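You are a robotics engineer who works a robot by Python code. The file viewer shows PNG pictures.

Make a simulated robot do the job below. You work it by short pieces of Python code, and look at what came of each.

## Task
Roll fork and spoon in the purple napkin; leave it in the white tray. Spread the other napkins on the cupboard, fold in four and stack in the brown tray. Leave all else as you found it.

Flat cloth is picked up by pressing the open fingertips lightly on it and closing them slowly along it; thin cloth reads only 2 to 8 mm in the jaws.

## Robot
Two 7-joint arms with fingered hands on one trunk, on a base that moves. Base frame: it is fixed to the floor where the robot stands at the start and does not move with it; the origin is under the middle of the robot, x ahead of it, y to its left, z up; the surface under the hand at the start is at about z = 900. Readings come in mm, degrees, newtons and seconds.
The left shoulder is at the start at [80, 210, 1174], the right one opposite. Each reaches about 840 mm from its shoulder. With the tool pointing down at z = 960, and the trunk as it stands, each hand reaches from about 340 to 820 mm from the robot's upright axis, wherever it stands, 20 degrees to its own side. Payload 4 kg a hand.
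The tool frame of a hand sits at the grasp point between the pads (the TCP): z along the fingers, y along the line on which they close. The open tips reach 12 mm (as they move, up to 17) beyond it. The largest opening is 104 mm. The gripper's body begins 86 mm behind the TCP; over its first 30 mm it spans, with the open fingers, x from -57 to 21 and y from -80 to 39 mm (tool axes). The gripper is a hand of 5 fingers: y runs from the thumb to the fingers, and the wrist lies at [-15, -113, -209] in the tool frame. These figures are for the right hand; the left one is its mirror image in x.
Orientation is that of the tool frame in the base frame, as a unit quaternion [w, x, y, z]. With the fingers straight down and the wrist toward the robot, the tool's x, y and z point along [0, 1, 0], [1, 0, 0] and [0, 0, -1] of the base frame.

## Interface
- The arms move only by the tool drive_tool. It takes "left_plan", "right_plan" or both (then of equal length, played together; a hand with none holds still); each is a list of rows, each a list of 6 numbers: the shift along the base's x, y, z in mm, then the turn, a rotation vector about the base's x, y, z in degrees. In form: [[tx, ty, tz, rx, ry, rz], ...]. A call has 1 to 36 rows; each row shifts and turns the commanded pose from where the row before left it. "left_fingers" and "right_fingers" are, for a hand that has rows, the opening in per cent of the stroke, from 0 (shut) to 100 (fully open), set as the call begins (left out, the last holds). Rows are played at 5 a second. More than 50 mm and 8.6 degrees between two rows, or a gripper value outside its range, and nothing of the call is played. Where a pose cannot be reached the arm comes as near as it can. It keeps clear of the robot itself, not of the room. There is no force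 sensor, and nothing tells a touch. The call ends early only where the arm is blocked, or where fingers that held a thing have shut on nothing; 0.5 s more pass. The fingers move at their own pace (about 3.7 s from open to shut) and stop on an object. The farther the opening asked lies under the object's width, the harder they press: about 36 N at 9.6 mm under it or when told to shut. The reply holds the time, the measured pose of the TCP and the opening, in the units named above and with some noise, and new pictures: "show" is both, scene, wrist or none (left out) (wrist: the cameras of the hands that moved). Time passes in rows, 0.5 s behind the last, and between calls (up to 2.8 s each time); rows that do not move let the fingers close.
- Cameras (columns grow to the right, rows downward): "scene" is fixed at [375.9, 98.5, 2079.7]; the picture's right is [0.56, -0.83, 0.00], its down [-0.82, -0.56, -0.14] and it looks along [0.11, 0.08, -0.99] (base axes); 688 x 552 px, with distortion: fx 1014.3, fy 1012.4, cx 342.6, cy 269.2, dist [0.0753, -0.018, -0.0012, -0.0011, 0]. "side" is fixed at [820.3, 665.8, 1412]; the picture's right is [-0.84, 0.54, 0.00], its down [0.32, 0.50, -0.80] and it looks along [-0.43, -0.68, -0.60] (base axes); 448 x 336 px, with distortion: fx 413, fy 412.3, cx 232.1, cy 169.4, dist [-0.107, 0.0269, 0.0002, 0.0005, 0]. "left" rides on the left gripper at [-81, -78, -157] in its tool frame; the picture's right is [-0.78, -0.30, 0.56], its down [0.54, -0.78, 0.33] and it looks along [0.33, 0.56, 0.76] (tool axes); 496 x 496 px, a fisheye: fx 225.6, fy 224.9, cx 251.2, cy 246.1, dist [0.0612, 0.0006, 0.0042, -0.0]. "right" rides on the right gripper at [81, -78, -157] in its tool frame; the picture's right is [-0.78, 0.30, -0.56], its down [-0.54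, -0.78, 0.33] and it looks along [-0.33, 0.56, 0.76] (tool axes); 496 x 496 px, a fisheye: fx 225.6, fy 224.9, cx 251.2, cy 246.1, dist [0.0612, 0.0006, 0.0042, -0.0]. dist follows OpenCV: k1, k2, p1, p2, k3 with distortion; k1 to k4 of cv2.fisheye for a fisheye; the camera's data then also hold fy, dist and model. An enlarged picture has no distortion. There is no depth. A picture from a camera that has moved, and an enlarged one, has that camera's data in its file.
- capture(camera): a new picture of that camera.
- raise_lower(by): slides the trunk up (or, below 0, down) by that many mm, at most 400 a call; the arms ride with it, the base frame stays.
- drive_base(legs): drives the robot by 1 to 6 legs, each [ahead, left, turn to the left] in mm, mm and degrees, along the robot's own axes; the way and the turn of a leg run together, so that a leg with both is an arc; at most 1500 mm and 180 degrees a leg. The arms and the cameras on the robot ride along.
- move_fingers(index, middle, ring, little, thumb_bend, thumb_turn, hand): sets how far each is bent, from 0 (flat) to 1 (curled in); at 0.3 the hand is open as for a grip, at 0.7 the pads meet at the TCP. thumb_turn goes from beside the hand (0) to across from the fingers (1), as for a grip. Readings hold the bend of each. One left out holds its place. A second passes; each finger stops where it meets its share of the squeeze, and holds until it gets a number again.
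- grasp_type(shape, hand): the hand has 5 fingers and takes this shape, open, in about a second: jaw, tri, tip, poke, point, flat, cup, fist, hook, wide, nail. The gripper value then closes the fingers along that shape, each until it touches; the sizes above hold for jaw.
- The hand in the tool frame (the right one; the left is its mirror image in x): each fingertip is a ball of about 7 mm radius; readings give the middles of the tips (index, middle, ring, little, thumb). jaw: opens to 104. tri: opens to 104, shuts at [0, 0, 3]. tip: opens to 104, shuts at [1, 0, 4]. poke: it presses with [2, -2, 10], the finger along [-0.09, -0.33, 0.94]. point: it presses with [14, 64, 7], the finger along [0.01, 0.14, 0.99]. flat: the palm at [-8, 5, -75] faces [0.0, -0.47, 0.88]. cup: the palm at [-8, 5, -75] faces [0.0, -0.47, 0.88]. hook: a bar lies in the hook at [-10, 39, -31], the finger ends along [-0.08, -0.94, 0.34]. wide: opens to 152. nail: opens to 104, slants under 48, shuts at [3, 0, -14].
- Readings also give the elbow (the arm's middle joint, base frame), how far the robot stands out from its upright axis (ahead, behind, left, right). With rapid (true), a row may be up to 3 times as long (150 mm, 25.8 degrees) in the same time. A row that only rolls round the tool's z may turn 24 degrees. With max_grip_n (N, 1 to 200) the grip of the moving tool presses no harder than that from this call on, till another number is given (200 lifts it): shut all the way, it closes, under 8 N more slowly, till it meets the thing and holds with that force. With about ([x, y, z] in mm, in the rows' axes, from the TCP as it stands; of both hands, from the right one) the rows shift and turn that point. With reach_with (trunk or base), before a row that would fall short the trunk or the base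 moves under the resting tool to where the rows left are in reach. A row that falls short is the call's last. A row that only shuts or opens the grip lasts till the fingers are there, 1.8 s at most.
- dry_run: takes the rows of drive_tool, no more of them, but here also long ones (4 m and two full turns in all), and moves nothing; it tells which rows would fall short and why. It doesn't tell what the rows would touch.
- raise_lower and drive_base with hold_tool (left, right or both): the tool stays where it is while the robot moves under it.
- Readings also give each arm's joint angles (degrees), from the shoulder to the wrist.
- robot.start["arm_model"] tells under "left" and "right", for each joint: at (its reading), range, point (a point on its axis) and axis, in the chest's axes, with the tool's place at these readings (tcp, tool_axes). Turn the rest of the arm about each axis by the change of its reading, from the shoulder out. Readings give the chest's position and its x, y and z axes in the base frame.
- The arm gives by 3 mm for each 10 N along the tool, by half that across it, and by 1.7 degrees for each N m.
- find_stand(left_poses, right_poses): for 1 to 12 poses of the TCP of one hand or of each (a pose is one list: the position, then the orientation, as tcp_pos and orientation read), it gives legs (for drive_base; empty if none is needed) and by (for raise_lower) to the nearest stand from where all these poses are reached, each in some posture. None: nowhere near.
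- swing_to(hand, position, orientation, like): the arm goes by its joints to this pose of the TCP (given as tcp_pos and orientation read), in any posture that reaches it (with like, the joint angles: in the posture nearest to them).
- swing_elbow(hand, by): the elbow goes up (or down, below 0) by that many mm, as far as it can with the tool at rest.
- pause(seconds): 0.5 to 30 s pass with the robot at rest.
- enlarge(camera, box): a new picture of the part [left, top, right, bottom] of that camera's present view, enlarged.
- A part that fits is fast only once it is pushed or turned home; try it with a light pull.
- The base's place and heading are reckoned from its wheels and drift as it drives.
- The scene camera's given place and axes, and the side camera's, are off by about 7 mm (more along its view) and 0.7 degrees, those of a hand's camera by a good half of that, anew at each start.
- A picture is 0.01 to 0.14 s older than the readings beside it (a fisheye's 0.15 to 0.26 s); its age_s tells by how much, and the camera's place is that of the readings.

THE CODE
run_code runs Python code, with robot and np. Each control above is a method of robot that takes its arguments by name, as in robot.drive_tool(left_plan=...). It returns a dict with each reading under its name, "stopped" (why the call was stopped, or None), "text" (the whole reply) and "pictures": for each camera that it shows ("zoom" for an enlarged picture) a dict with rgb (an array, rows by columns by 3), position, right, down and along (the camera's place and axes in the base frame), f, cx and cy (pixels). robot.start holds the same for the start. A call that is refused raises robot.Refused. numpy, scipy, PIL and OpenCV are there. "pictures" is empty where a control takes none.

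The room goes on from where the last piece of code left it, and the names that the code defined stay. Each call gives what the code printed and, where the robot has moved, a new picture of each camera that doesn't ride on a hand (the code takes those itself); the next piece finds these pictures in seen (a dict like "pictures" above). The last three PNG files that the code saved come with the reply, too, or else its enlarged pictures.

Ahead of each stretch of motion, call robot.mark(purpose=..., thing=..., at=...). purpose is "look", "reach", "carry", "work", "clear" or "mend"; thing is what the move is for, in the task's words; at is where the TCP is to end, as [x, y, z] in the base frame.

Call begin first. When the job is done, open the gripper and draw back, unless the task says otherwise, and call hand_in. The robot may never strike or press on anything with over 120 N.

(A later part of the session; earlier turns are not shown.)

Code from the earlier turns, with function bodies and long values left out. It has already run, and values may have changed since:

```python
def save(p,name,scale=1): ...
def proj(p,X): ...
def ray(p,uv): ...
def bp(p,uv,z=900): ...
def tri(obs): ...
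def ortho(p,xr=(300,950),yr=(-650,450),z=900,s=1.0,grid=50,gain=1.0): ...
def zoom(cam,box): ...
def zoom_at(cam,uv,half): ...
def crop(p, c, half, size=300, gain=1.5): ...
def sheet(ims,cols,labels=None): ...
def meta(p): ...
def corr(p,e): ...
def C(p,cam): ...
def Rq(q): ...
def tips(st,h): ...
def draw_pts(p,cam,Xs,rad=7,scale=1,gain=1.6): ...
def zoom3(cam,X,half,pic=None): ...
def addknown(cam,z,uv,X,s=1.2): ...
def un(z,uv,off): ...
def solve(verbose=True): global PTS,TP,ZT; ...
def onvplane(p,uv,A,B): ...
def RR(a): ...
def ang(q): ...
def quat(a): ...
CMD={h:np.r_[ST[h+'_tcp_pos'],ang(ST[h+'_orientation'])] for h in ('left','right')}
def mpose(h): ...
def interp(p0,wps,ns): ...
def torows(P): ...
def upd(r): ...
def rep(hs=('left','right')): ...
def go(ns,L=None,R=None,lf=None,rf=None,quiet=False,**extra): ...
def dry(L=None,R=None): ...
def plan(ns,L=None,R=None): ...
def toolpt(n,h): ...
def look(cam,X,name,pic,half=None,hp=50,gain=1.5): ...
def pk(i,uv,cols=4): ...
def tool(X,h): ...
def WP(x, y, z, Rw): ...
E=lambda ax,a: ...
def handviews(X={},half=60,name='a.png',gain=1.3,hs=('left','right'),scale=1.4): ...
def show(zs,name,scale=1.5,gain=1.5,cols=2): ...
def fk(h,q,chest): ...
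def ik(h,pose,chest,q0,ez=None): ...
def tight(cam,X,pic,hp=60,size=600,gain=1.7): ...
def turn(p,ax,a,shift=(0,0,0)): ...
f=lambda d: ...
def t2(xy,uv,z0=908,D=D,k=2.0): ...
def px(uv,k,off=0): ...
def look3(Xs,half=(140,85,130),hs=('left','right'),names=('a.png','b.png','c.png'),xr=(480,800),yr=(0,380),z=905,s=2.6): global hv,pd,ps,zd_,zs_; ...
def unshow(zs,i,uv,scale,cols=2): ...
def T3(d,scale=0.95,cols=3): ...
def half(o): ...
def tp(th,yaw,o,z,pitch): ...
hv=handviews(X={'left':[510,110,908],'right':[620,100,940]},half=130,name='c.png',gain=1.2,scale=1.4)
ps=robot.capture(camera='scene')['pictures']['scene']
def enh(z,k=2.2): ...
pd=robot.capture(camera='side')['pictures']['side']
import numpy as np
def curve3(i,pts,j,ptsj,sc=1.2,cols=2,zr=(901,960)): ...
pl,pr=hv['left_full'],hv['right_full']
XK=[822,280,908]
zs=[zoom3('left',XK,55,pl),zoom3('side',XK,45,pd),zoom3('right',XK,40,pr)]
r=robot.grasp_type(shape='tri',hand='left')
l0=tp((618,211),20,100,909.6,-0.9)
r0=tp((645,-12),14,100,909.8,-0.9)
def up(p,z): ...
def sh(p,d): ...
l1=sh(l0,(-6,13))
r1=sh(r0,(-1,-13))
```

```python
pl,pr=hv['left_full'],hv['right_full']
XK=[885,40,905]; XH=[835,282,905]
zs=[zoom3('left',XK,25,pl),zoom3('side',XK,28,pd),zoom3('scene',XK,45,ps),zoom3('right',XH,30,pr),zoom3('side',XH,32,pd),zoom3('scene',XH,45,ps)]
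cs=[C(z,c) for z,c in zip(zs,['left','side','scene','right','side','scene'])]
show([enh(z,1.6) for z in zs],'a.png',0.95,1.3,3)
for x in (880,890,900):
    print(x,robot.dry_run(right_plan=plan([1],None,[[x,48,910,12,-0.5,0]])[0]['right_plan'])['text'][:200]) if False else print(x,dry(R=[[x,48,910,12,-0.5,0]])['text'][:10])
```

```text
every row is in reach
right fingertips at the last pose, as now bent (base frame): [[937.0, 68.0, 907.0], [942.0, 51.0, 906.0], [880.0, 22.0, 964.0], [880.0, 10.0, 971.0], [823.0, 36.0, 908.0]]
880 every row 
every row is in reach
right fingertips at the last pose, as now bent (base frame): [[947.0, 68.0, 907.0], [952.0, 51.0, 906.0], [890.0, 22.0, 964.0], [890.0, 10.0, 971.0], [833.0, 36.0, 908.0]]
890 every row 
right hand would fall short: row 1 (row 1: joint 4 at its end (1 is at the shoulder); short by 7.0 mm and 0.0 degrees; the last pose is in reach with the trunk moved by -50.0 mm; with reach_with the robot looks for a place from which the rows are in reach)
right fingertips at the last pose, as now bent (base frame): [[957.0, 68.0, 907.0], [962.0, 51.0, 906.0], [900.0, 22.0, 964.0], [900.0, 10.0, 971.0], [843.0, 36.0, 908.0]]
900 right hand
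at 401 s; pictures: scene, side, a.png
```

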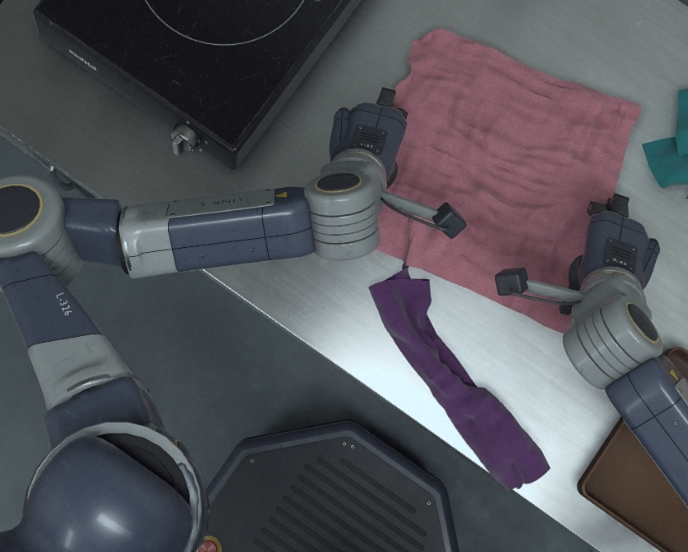

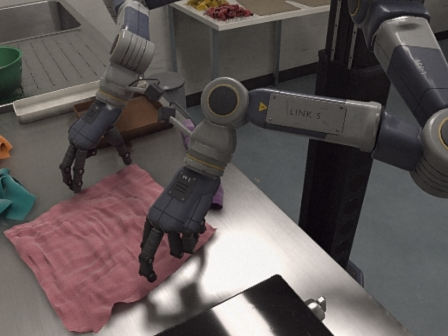

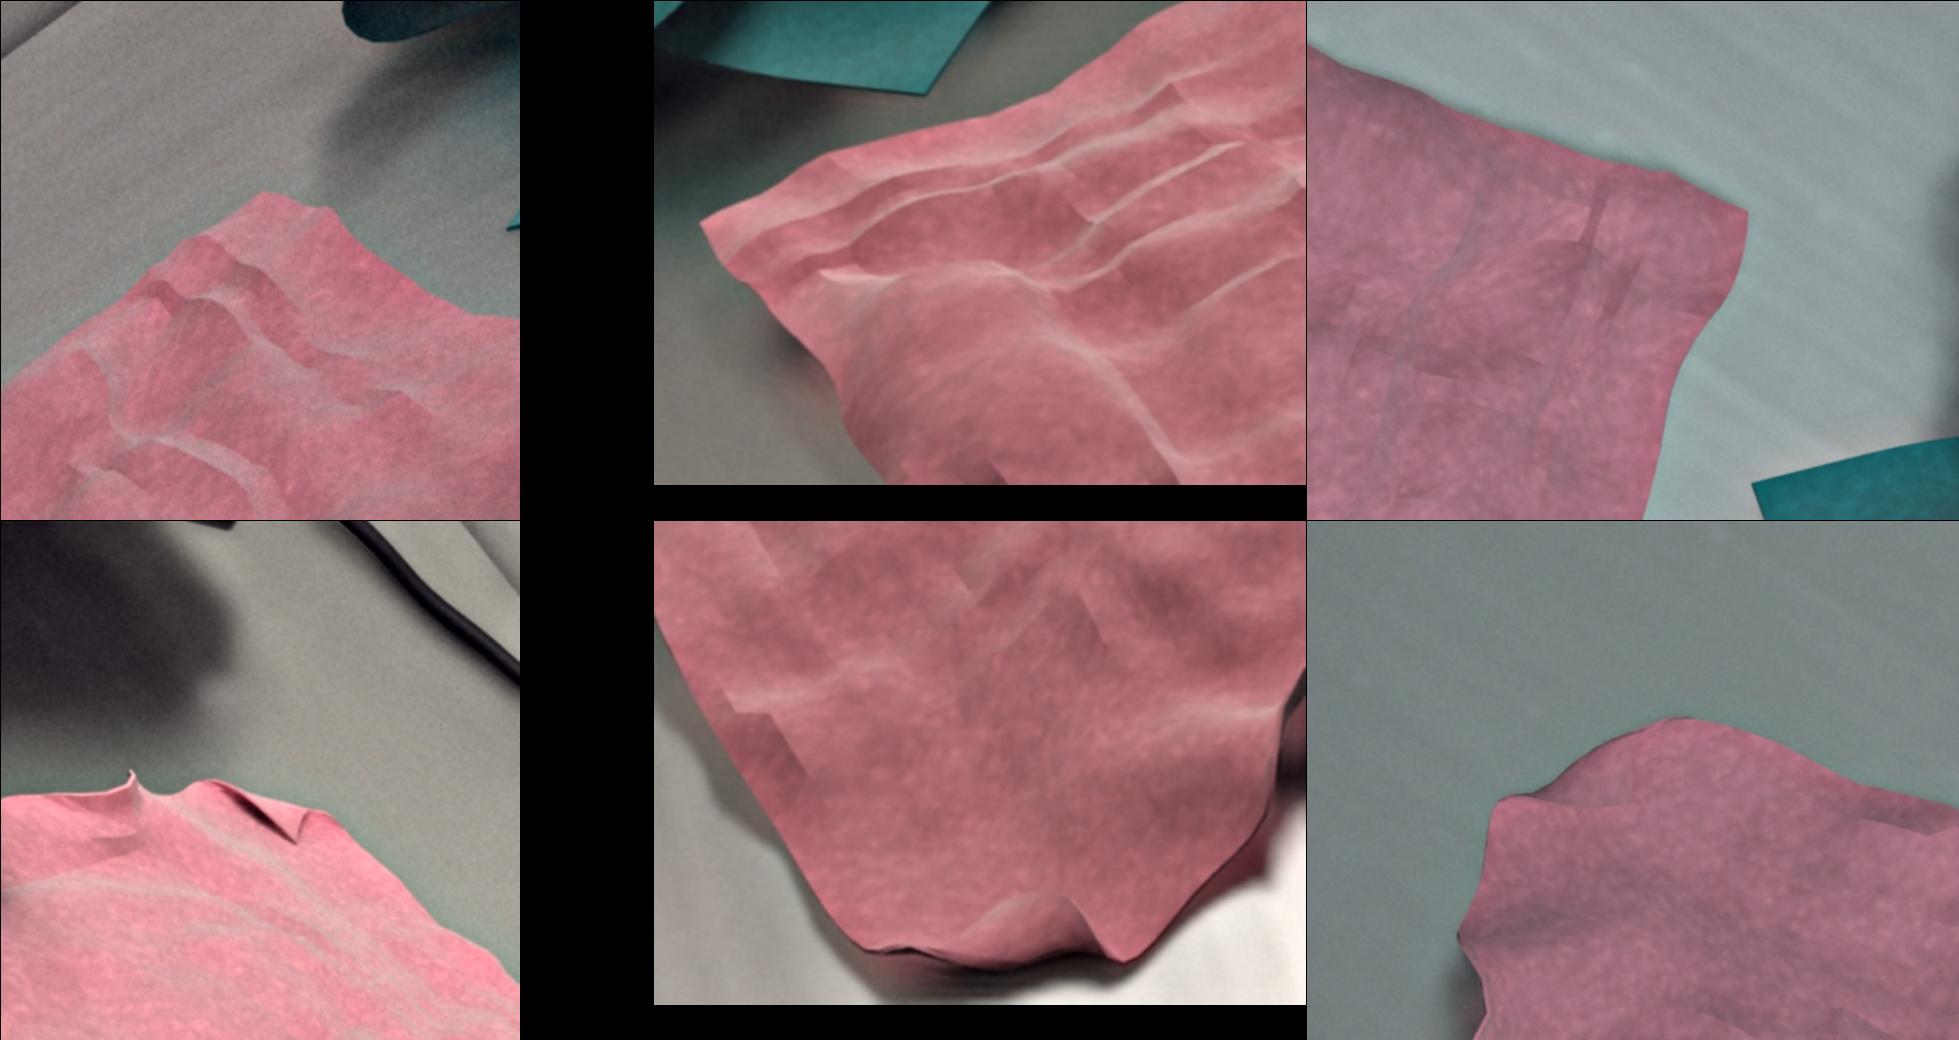

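```python
robot.mark(purpose='reach',thing='pink napkin: far corners',at=[846,272,910])
l0=tp((820,267),10,36,909.6,-0.5); r0=tp((863,42),12,36,910,-0.5)
go([5,6,3],L=[[750,256,955,15,-0.5,0],up(l0,940),up(l0,918)],R=[[790,18,955,13,-0.5,0],up(r0,940),up(r0,918)],lf=36,rf=36)
hv=handviews(half=60,name='a.png',gain=1.4)
```

```text
left pose [846.3 271.9 917.    9.9  -0.7   0.1] err [ 0.5  0.3 -1.  -0.1 -0.2  0.1] w 38.5 bend [0.56, 0.55, 0.95, 0.96, 0.54, 1.0] 
   J [37.5, 70.9, -85.8, 59.4, 47.1, -53.2, 41.6] elbow [456.0, 397.0, 1153.0]
right pose [890.9  47.4 918.1  11.9  -0.4   0. ] err [ 2.3 -0.1  0.1 -0.1  0.1  0. ] w 37.0 bend [0.56, 0.56, 0.95, 0.96, 0.56, 1.0] 
   J [-15.5, 76.3, -77.6, 13.6, 60.0, -44.1, 24.4] elbow [528.0, -153.0, 1178.0]
t 405.6 stopped None chest [167.5, 0.6, 1252.8]
at 406 s; pictures: scene, side, a.png
```

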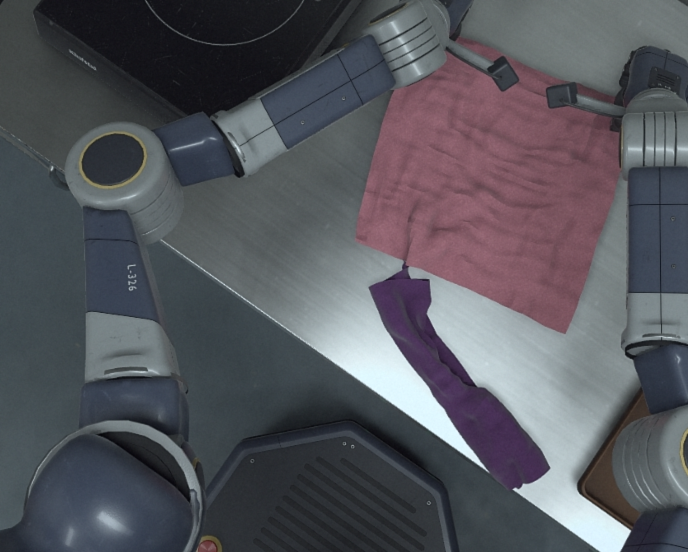

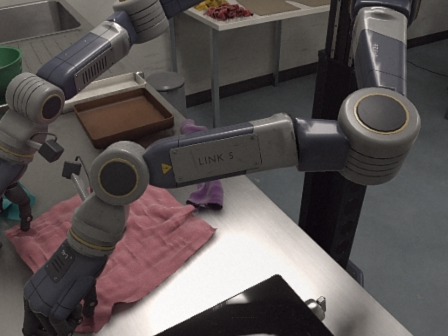

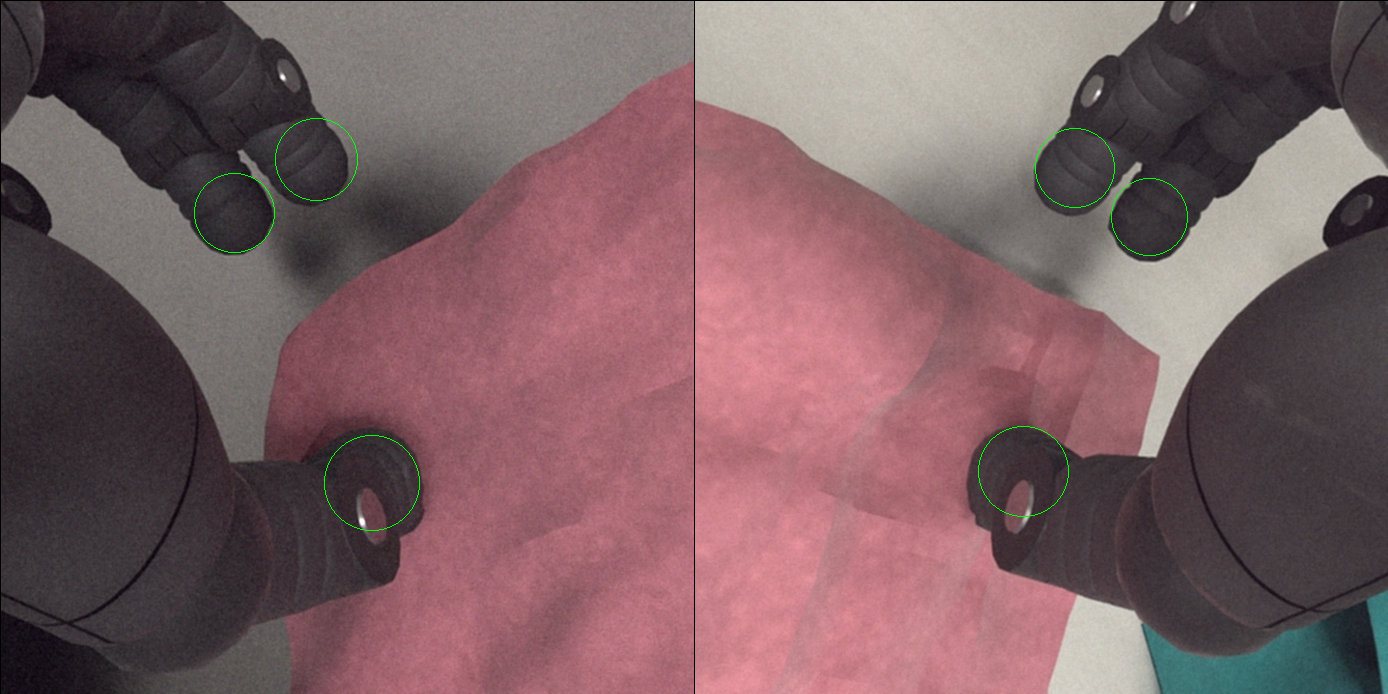

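```python
go([2],L=[l0],R=[r0],quiet=True)
l1=tp((820,267),10,12,909.9,-0.4); r1=tp((863,42),12,12,910.3,-0.4)
go([5],L=[l1],R=[r1],lf=12,rf=12,max_grip_n=8)
l2=tp((820,267),10,0,910.4,-0.3); r2=tp((863,42),12,0,910.8,-0.3)
go([3,2],L=[l2,l2],R=[r2,r2],lf=0,rf=0,max_grip_n=8)
robot.mark(purpose='work',thing='pink napkin: first fold, far edge onto near edge',at=[605,210,922])
go([2,3],L=[sh(up(l2,922),(-2,0)),[812,264,950,11,0,0]],R=[sh(up(r2,922),(-2,0)),[854,39,950,12,0,0]])
look3([800,150,925], half=(210,130,200), xr=(520,940), yr=(-90,340))
hv=handviews(half=60,name='b.png',gain=1.4)
```

```text
left pose [834.1 269.2 911.4   9.9  -0.8  -0.1] err [ 0.6 -0.2  1.5 -0.1 -0.4 -0.1] w 9.2 bend [0.69, 0.69, 0.98, 0.99, 0.67, 1.0] 
   J [39.3, 69.4, -86.3, 62.7, 44.9, -53.6, 43.4] elbow [448.0, 402.0, 1146.0]
right pose [878.1  45.1 911.3  11.8  -0.4   0.2] err [ 1.7  0.2  1.  -0.2 -0.   0.2] w 10.4 bend [0.7, 0.68, 0.99, 1.0, 0.66, 1.0] 
   J [-11.5, 74.6, -79.6, 22.0, 56.5, -45.4, 30.3] elbow [529.0, -174.0, 1170.0]
t 408.6 stopped None chest [166.3, 0.4, 1252.9]
left pose [828.  268.5 911.2   9.9  -0.8  -0.1] err [ 0.6  0.2  0.8 -0.1 -0.5 -0.1] w 6.7 bend [0.7, 0.7, 1.0, 1.0, 0.68, 1.0] 
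   J [40.4, 69.1, -86.6, 64.7, 44.0, -54.3, 44.4] elbow [444.0, 405.0, 1145.0]
right pose [872.2  43.8 911.1  11.9  -0.4   0.2] err [ 1.9  0.2  0.3 -0.1 -0.1  0.2] w 7.4 bend [0.7, 0.7, 1.0, 1.0, 0.67, 1.0] 
   J [-9.2, 74.9, -83.6, 26.4, 57.5, -45.8, 33.7] elbow [531.0, -185.0, 1173.0]
t 410.2 stopped None chest [166.7, 0.6, 1252.9]
left pose [812.5 264.2 949.2  11.    0.1   0.2] err [ 0.5  0.2 -0.8  0.   0.1  0.2] w 6.7 bend [0.7, 0.7, 1.0, 1.0, 0.68, 1.0] 
   J [42.6, 72.7, -85.7, 71.7, 46.0, -61.1, 46.9] elbow [441.0, 417.0, 1163.0]
right pose [856.2  38.2 949.2  11.9   0.1  -0.1] err [ 2.2 -0.8 -0.8 -0.1  0.1 -0.1] w 7.0 bend [0.7, 0.7, 1.0, 1.0, 0.67, 1.0] 
   J [-3.2, 77.6, -83.8, 39.1, 55.0, -53.2, 38.7] elbow [535.0, -215.0, 1187.0]
t 411.7 stopped None chest [167.2, 0.6, 1253.1]
at 412 s; pictures: scene, side, a.png, c.png, b.png
```

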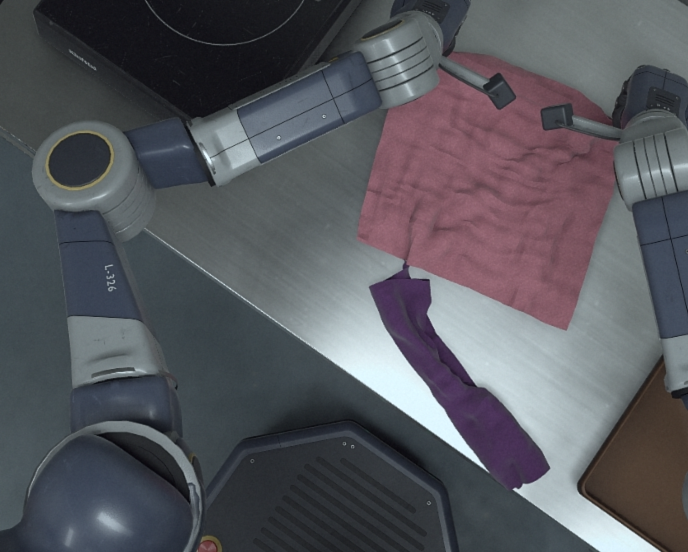

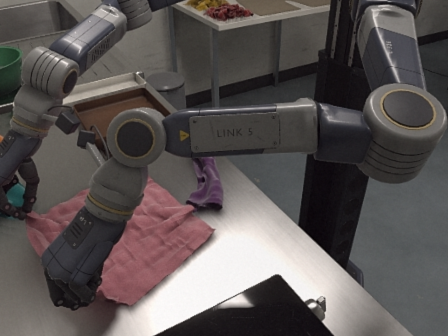

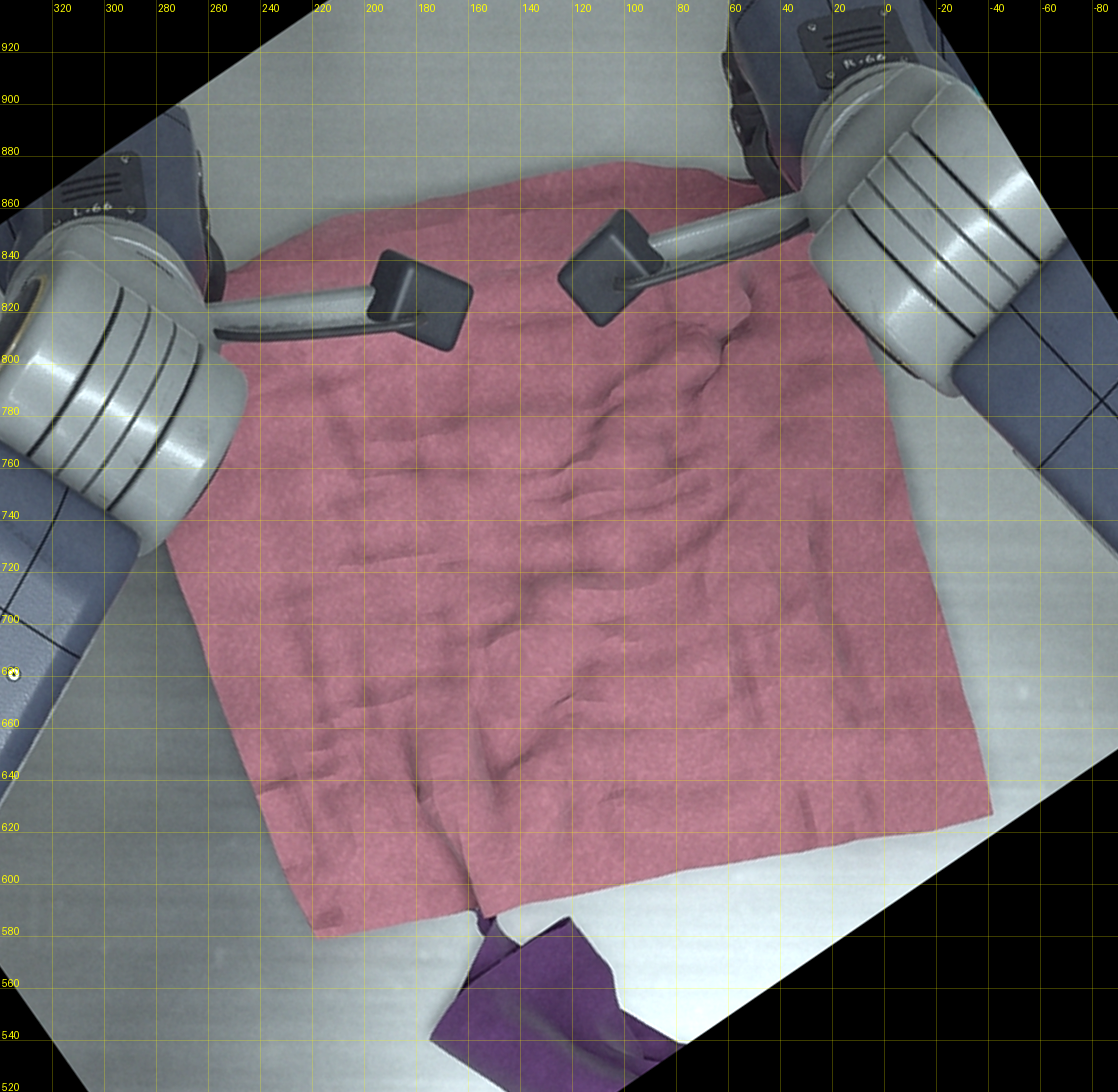

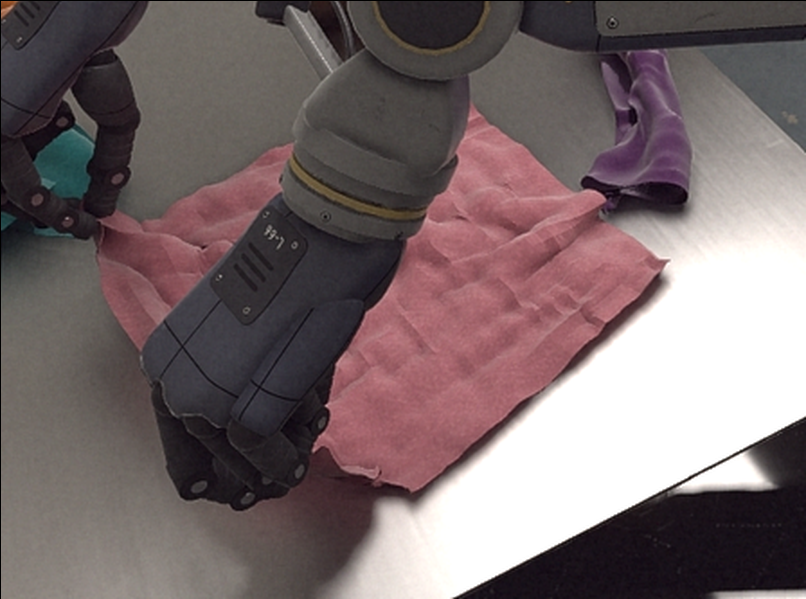

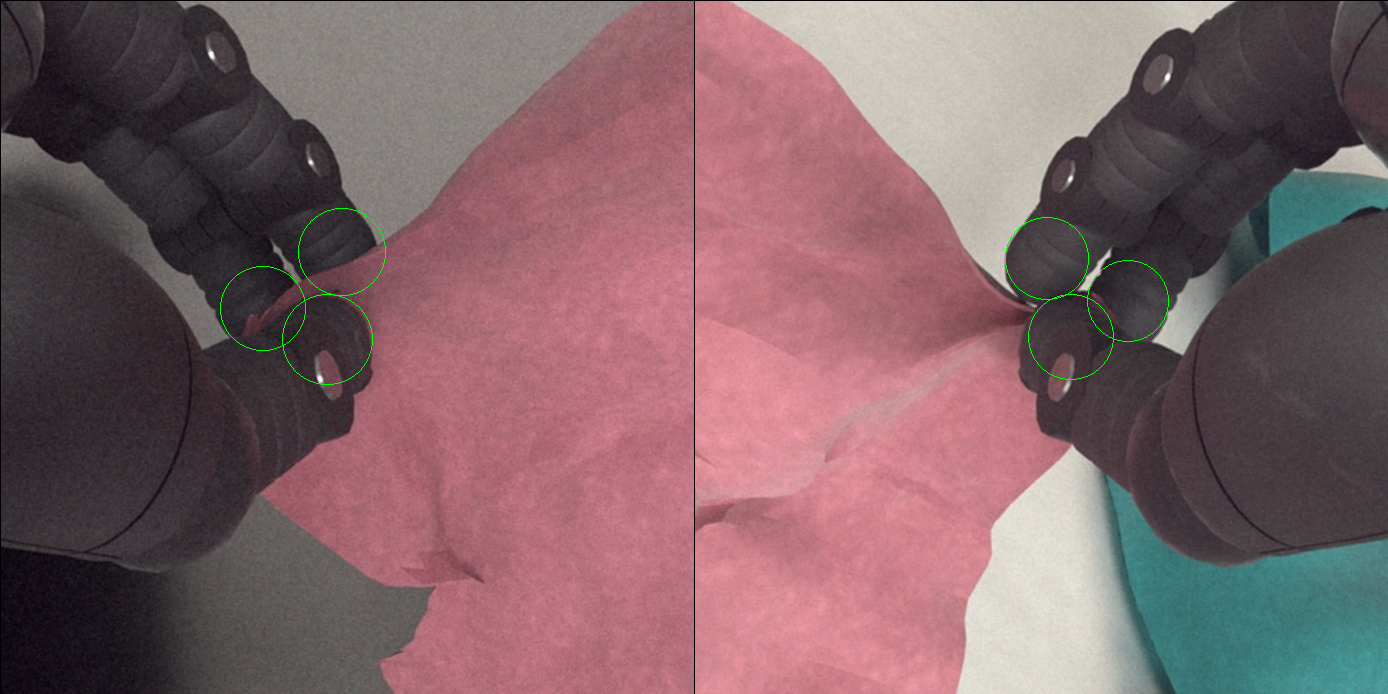

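```python
L=[[772,256,984,11,-6,0],[716,242,996,10,-14,0],[662,228,978,9,-22,0],[624,217,946,8,-28,0],[610,213,928,8,-30,0]]
R=[[814,25,984,11,-6,0],[756,9,996,10,-14,0],[700,-7,978,9,-22,0],[660,-18,946,8,-28,0],[646,-22,928,8,-30,0]]
r=robot.dry_run(**plan([3,3,3,3,2],L,R)[0]); print(r['text'][:200])
go([3,3,3,3,2],L=L,R=R)
look3([680,110,915], half=(170,110,200), xr=(480,860), yr=(-90,340))
```

```text
every row is in reach
left fingertips at the last pose, as now bent (base frame): [[620.0, 207.0, 929.0], [617.0, 223.0, 928.0], [571.0, 233.0, 982.0], [566.0, 244.0, 986.0], [607.0, 212.0, 924.0]]
ri
left pose [611.  213.  927.8   7.9 -29.7   0.1] err [ 1.   0.  -0.2 -0.1  0.3  0.1] w 6.3 bend [0.7, 0.7, 1.0, 1.0, 0.68, 1.0] 
   J [85.7, 51.7, -133.3, 121.7, -32.6, -62.9, 86.5] elbow [248.0, 453.0, 1078.0]
right pose [647.8 -22.8 926.9   7.9 -29.6   0. ] err [ 1.8 -0.8 -1.1 -0.1  0.4  0. ] w 7.0 bend [0.7, 0.7, 1.0, 1.0, 0.67, 1.0] 
   J [31.0, 59.2, -117.6, 107.9, -17.5, -76.8, 98.5] elbow [458.0, -362.0, 1107.0]
t 415.6 stopped None chest [165.3, 0.1, 1252.7]
at 416 s; pictures: scene, side, a.png, b.png, c.png
```

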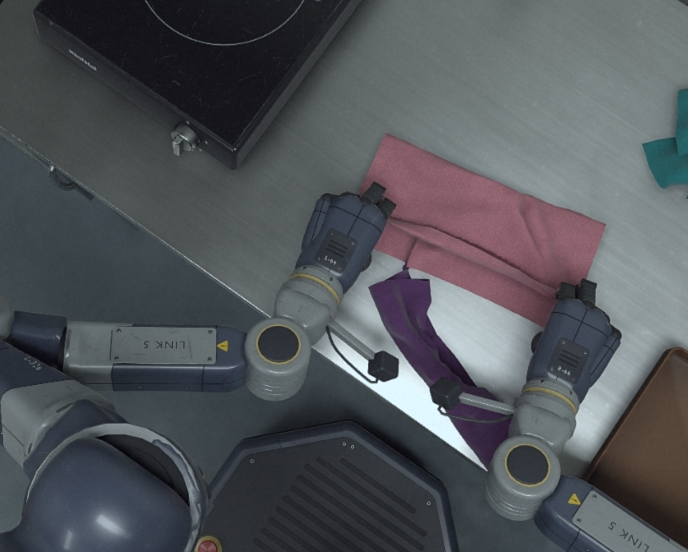

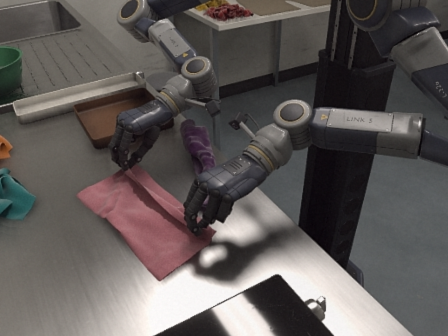

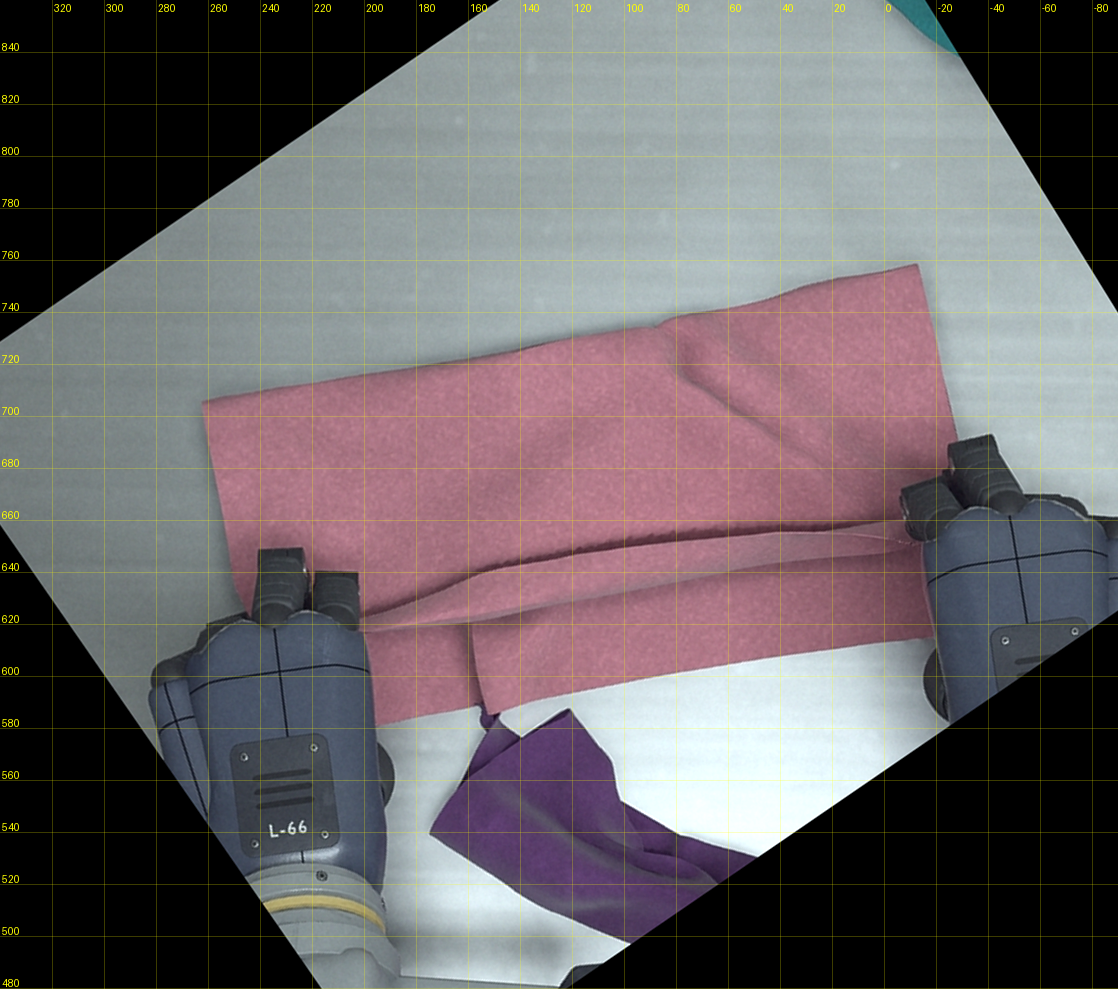

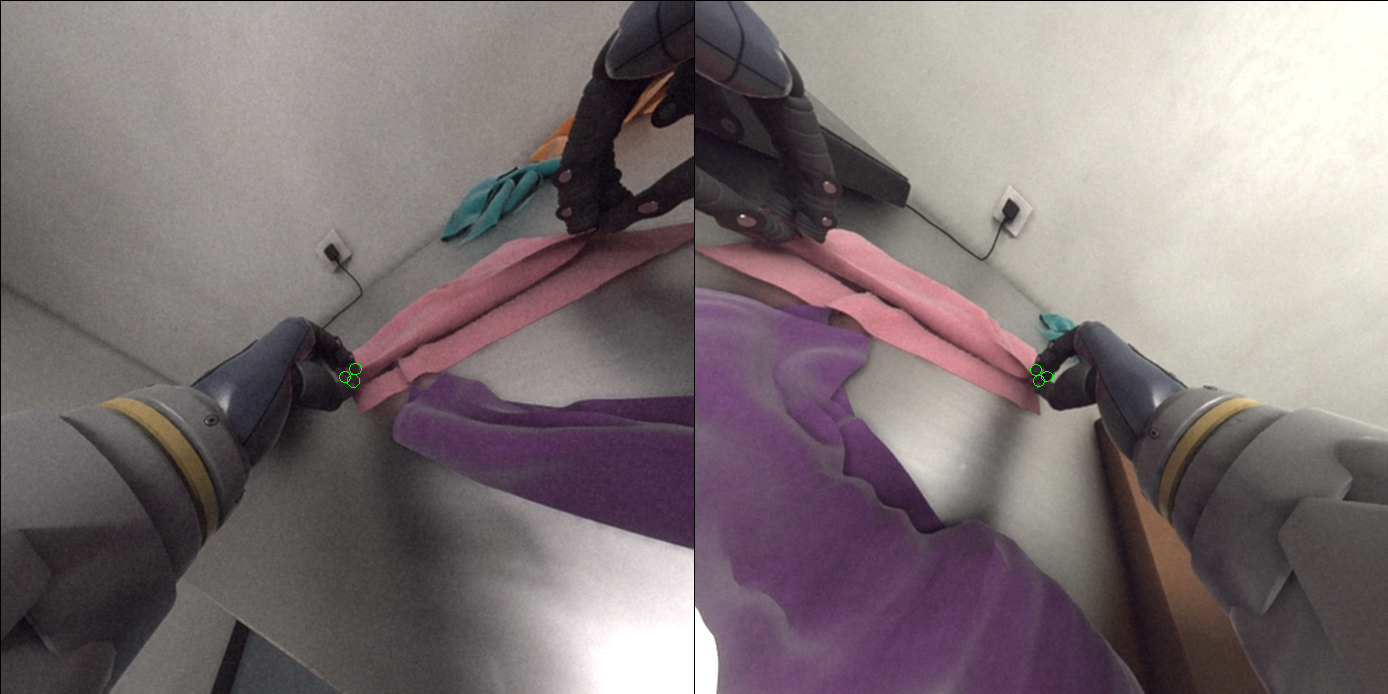

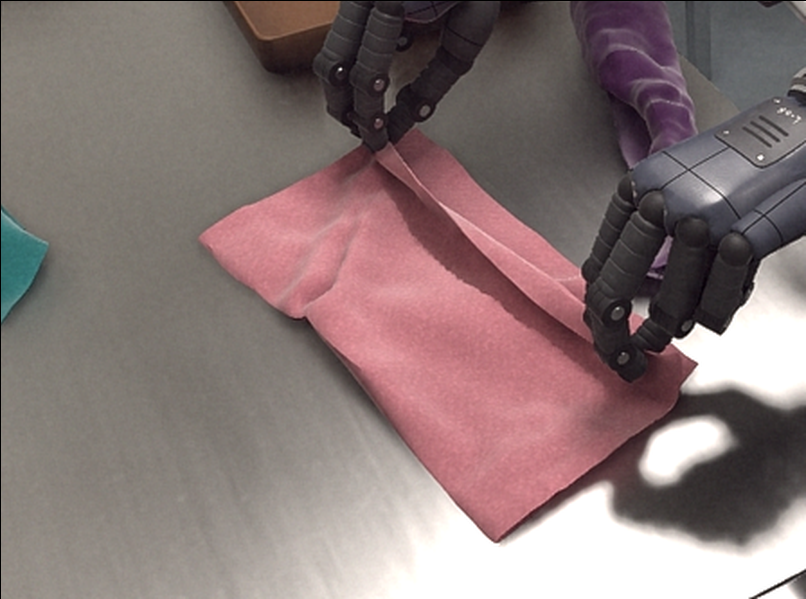

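```python
def fp(f,yaw,o,z,pitch):
    # TCP such that the finger pads' middle is at f (xy), tip centres at height z
    Rm=RR([yaw,pitch,0]); off=Rm.apply([0,half(o),4.5]); return [f[0]-off[0],f[1]-off[1],z-off[2],yaw,pitch,0]
L=[fp((619,214),8,8,926,-24),fp((607,212),8,20,919,-12),fp((580,207),8,25,917,-6),fp((575,206),8,25,950,-4)]
R=[fp((655,-21),8,8,926,-24),fp((646,-23),8,20,919,-12),fp((622,-27),8,25,917,-6),fp((617,-28),8,25,950,-4)]
go([2,3,4,3],L=L,R=R,lf=25,rf=25)
look3([680,110,915], half=(170,110,200), xr=(480,860), yr=(-90,340))
```

```text
left pose [555.  202.7 952.7   8.   -4.   -0.2] err [ 0.6 -0.4 -0.4 -0.   0.  -0.2] w 26.3 bend [0.6, 0.6, 0.95, 0.96, 0.6, 1.0] 
   J [75.3, 58.9, -110.2, 132.3, 16.0, -81.6, 68.8] elbow [292.0, 466.0, 1104.0]
right pose [598.8 -31.3 952.3   8.   -4.1  -0.1] err [ 2.4 -0.4 -0.8 -0.  -0.1 -0.1] w 27.0 bend [0.6, 0.6, 0.95, 0.96, 0.59, 1.0] 
   J [29.2, 67.5, -100.0, 114.7, 24.9, -83.7, 81.4] elbow [476.0, -364.0, 1141.0]
t 418.4 stopped None chest [165.4, 0.2, 1252.7]
at 418 s; pictures: scene, side, a.png, b.png, c.png
```

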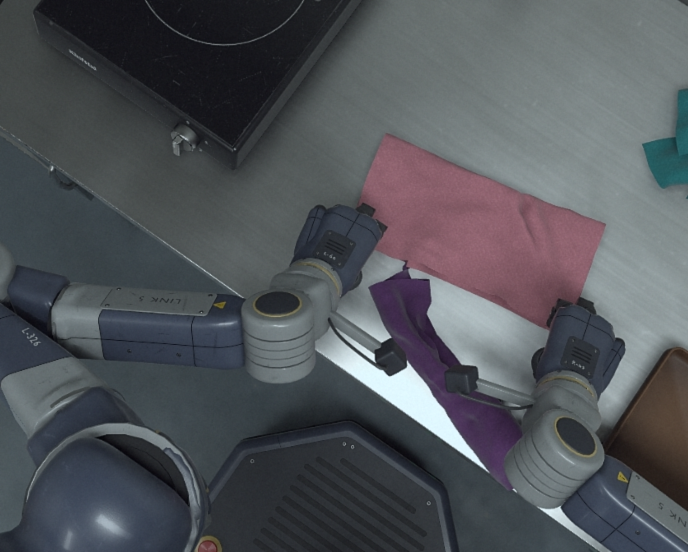

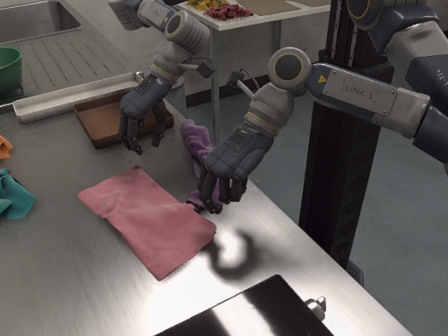

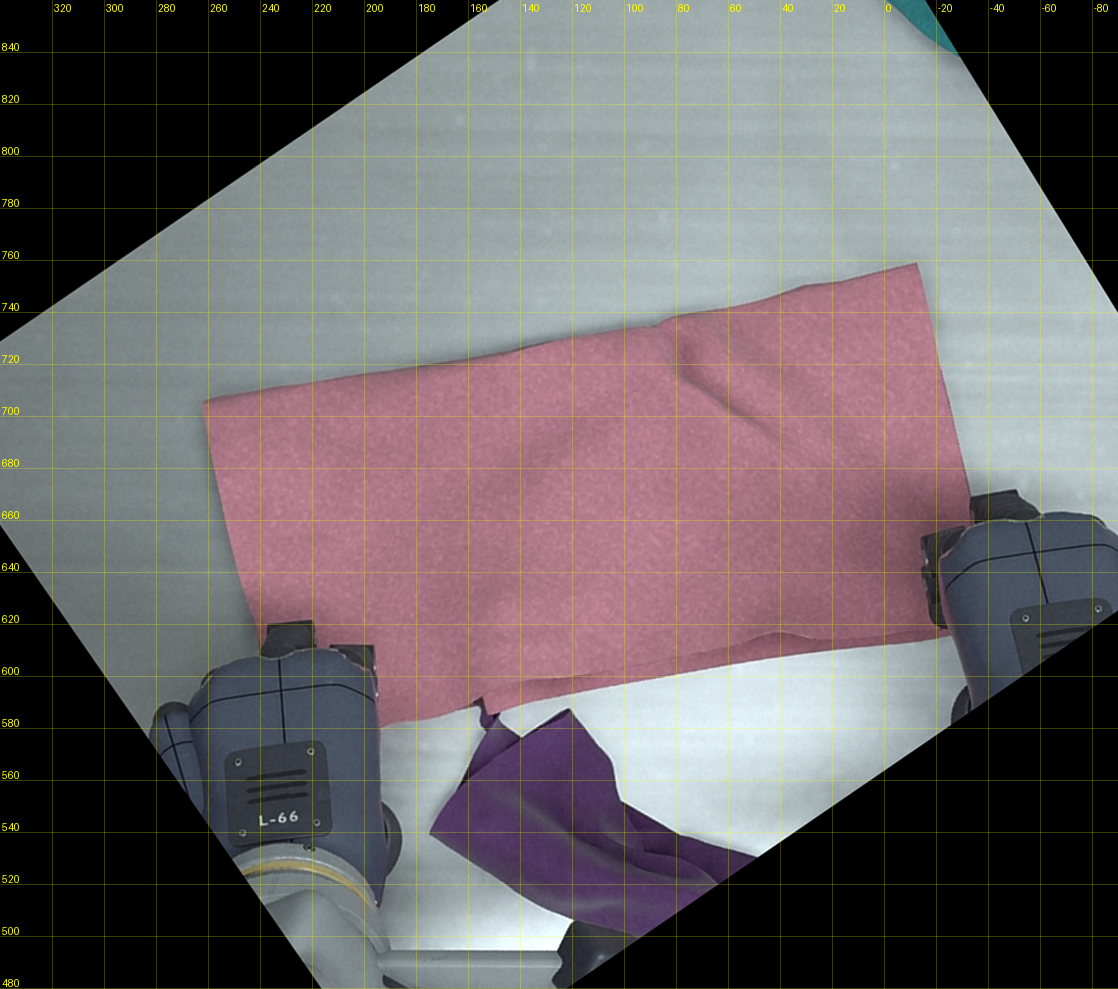

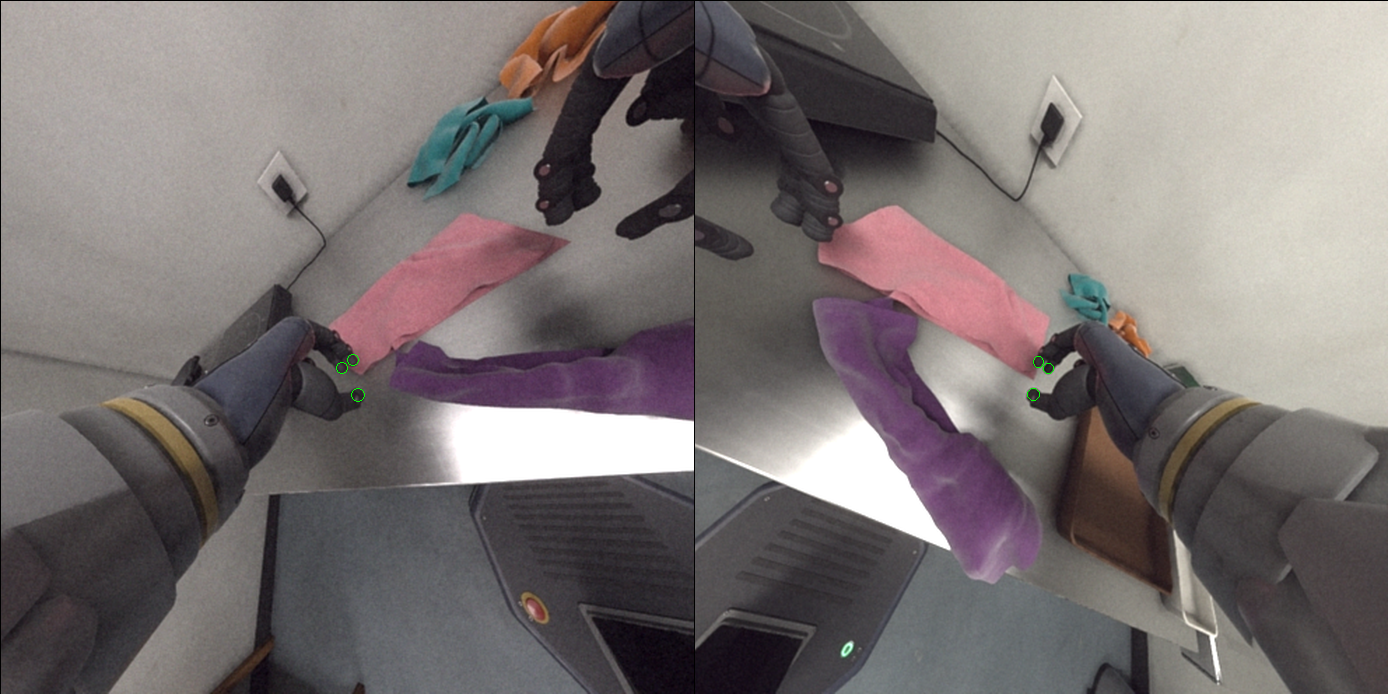

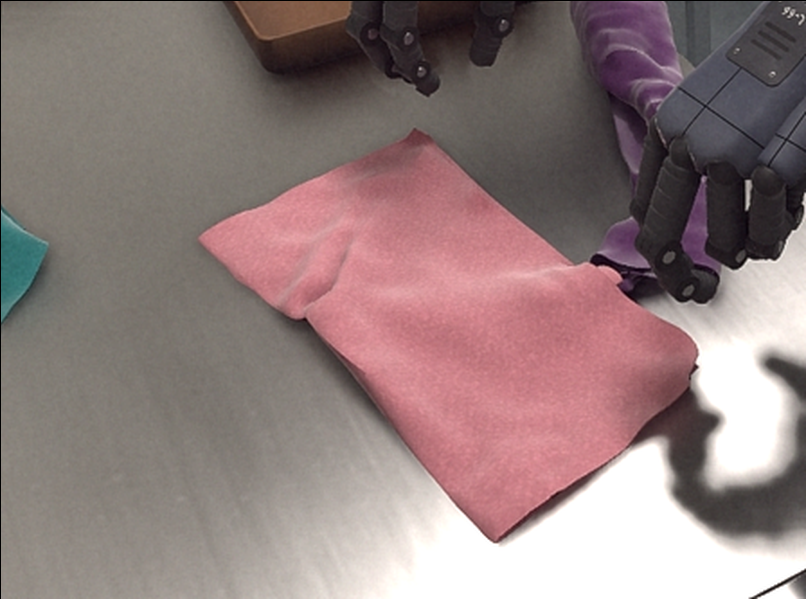

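```python
def fq(f,yaw,o,z,pitch):
    u=np.array([np.cos(np.radians(yaw)),np.sin(np.radians(yaw))]); p=np.array(f)-u*half(o)
    return [float(p[0]),float(p[1]),z,yaw,pitch,0]
def D(ns,L=None,R=None):
    kw={}
    for h,w in (('left',L),('right',R)):
        if w is not None: kw[h+'_plan']=torows(interp(CMD[h],w,ns))
    t=robot.dry_run(**kw)['text']; print([l for l in t.split('\n') if 'fingertips' not in l])
for ly,ry in [(-79,101),(-85,92),(-70,80),(-90,101)]:
    l0=tp((734,17),ly,36,911,-0.5); r0=fq((636,-5),ry,36,911,-0.5)
    le=tp((695,225),ly,0,928,0); re=fq((598,200),ry,0,928,0)
    print(ly,ry); D([6,6,2,4,4],L=[[690,150,970,-45,0,0],up(l0,945),l0,[715,120,1000,ly,0,0],le],R=[[610,-60,970,55,0,0],up(r0,945),r0,[618,95,1000,ry,0,0],re])
```

```text
-79 101
['every row is in reach']
-85 92
['every row is in reach']
-70 80
['every row is in reach']
-90 101
['every row is in reach']
at 418 s; pictures: scene, side
```

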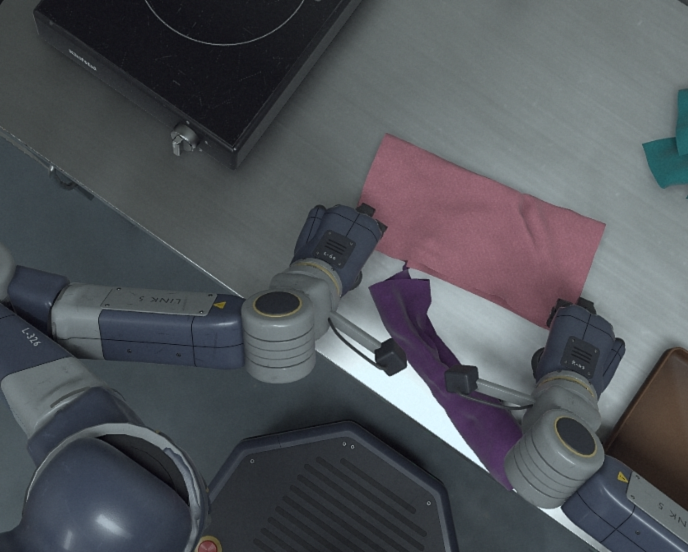

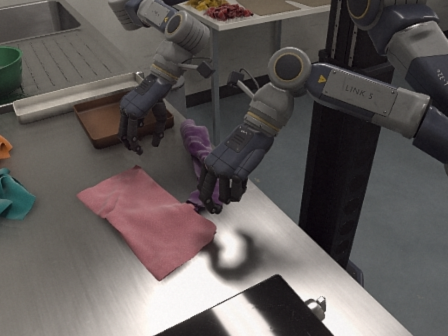

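```python
def caps(h,pose,o=36):
    hf=half(o); m=1 if h=='right' else -1
    cp=[]
    for x in (3,-18,-39): cp.append(((x,20,-92),(-15+(x+18)*0.6,-70,-155),21))
    for x in (7,-11): cp+= [((x,28,-85),(x,28+0.45*hf+8,-42),10),((x,28+0.45*hf+8,-42),(x,hf,4),9)]
    for x in (-29,-46): cp+= [((x,24,-85),(x,30,-45),10),((x,30,-45),(x,-4,-60),9)]
    cp+=[((0,-48,-100),(0,-hf-12,-45),17),((0,-hf-12,-45),(0,-hf,4),10),((-15,-88,-172),(-15,-113,-209),42),((81,-78,-157),(86,-86,-168),22),((15,-85,-165),(81,-85,-165),9)]
    Rm=RR(pose[3:]); out=[]
    for a,b,r in cp:
        a=np.array(a,float)*[m,1,1]; b=np.array(b,float)*[m,1,1]
        out.append((np.array(pose[:3])+Rm.apply(a+(b-a)*np.linspace(0,1,9)[:,None]),r))
    return out
def clear(l,r,o=36):
    A=caps('left',l,o);B=caps('right',r,o); best=(1e9,)
    for i,(a,ra) in enumerate(A):
        for j,(b,rb) in enumerate(B):
            d=np.linalg.norm(a[:,None]-b[None],axis=2).min()-ra-rb
            if d<best[0]: best=(round(d,1),i,j)
    return best
for ly in (-70,-79,-90,-100):
    print(ly,[(ry,clear(tp((734,17),ly,36,911,-0.5),fq((636,-5),ry,36,911,-0.5))) for ry in (70,80,90,101,110)])
print(clear([808,158,942,-45,0,0],[863,55,972,8,0,0],0))
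```

```text
-70 [(70, (np.float64(32.2), 0, 2)), (80, (np.float64(28.2), 0, 2)), (90, (np.float64(25.4), 0, 2)), (101, (np.float64(23.2), 0, 2)), (110, (np.float64(20.1), 0, 2))]
-79 [(70, (np.float64(26.9), 0, 2)), (80, (np.float64(23.5), 0, 2)), (90, (np.float64(21.9), 0, 2)), (101, (np.float64(19.7), 0, 2)), (110, (np.float64(16.5), 0, 2))]
-90 [(70, (np.float64(18.9), 0, 2)), (80, (np.float64(16.6), 0, 2)), (90, (np.float64(15.4), 0, 2)), (101, (np.float64(13.3), 0, 2)), (110, (np.float64(10.3), 0, 2))]
-100 [(70, (np.float64(11.0), 0, 2)), (80, (np.float64(8.7), 0, 2)), (90, (np.float64(8.3), 0, 2)), (101, (np.float64(6.6), 0, 2)), (110, (np.float64(4.3), 0, 2))]
(np.float64(38.9), 0, 14)
at 418 s; pictures: none, as the robot has not moved
```

```python
def pathclear(ns,L,R,o=36):
    A=interp(CMD['left'],L,ns) if L else [CMD['left']]*(sum(ns)+1); B=interp(CMD['right'],R,ns) if R else [CMD['right']]*(sum(ns)+1)
    c=[clear(a,b,o)[0] for a,b in zip(A,B)]; return min(c),int(np.argmin(c))
robot.mark(purpose='reach',thing='pink napkin: right end for the second fold',at=[740,-8,911])
ly,ry=-75,94
l0=tp((733,18),ly,36,911,-0.5); r0=fq((637,-5),ry,36,911,-0.5)
L=[[690,140,965,-42,-2,0],up(l0,950),up(l0,926)]; R=[[622,-45,962,58,-2,0],up(r0,945),up(r0,926)]
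print(pathclear([7,6,2],L,R))
go([7,6,2],L=L,R=R,lf=36,rf=36)
look3([690,-20,910], half=(150,70,200), xr=(480,860), yr=(-90,340))
hv=handviews(half=65,name='b.png',gain=1.4)
```

```text
(np.float64(20.9), 12)
left pose [740.7  -7.4 925.2 -74.7  -0.7   0. ] err [ 0.9 -0.1 -0.8  0.3 -0.2  0. ] w 37.0 bend [0.56, 0.56, 0.95, 0.96, 0.56, 1.0] 
   J [18.6, 71.9, -85.8, 59.1, 97.1, -54.2, -43.1] elbow [507.0, 318.0, 1159.0]
right pose [641.2 -31.3 924.9  93.8  -0.7   0.1] err [ 2.4 -0.1 -1.1 -0.2 -0.2  0.1] w 37.4 bend [0.55, 0.55, 0.95, 0.96, 0.55, 1.0] 
   J [31.8, 74.9, -96.5, 78.5, 107.6, -56.5, -57.2] elbow [478.0, -381.0, 1178.0]
t 422.8 stopped None chest [167.0, -0.8, 1253.2]
at 423 s; pictures: scene, side, a.png, c.png, b.png
```

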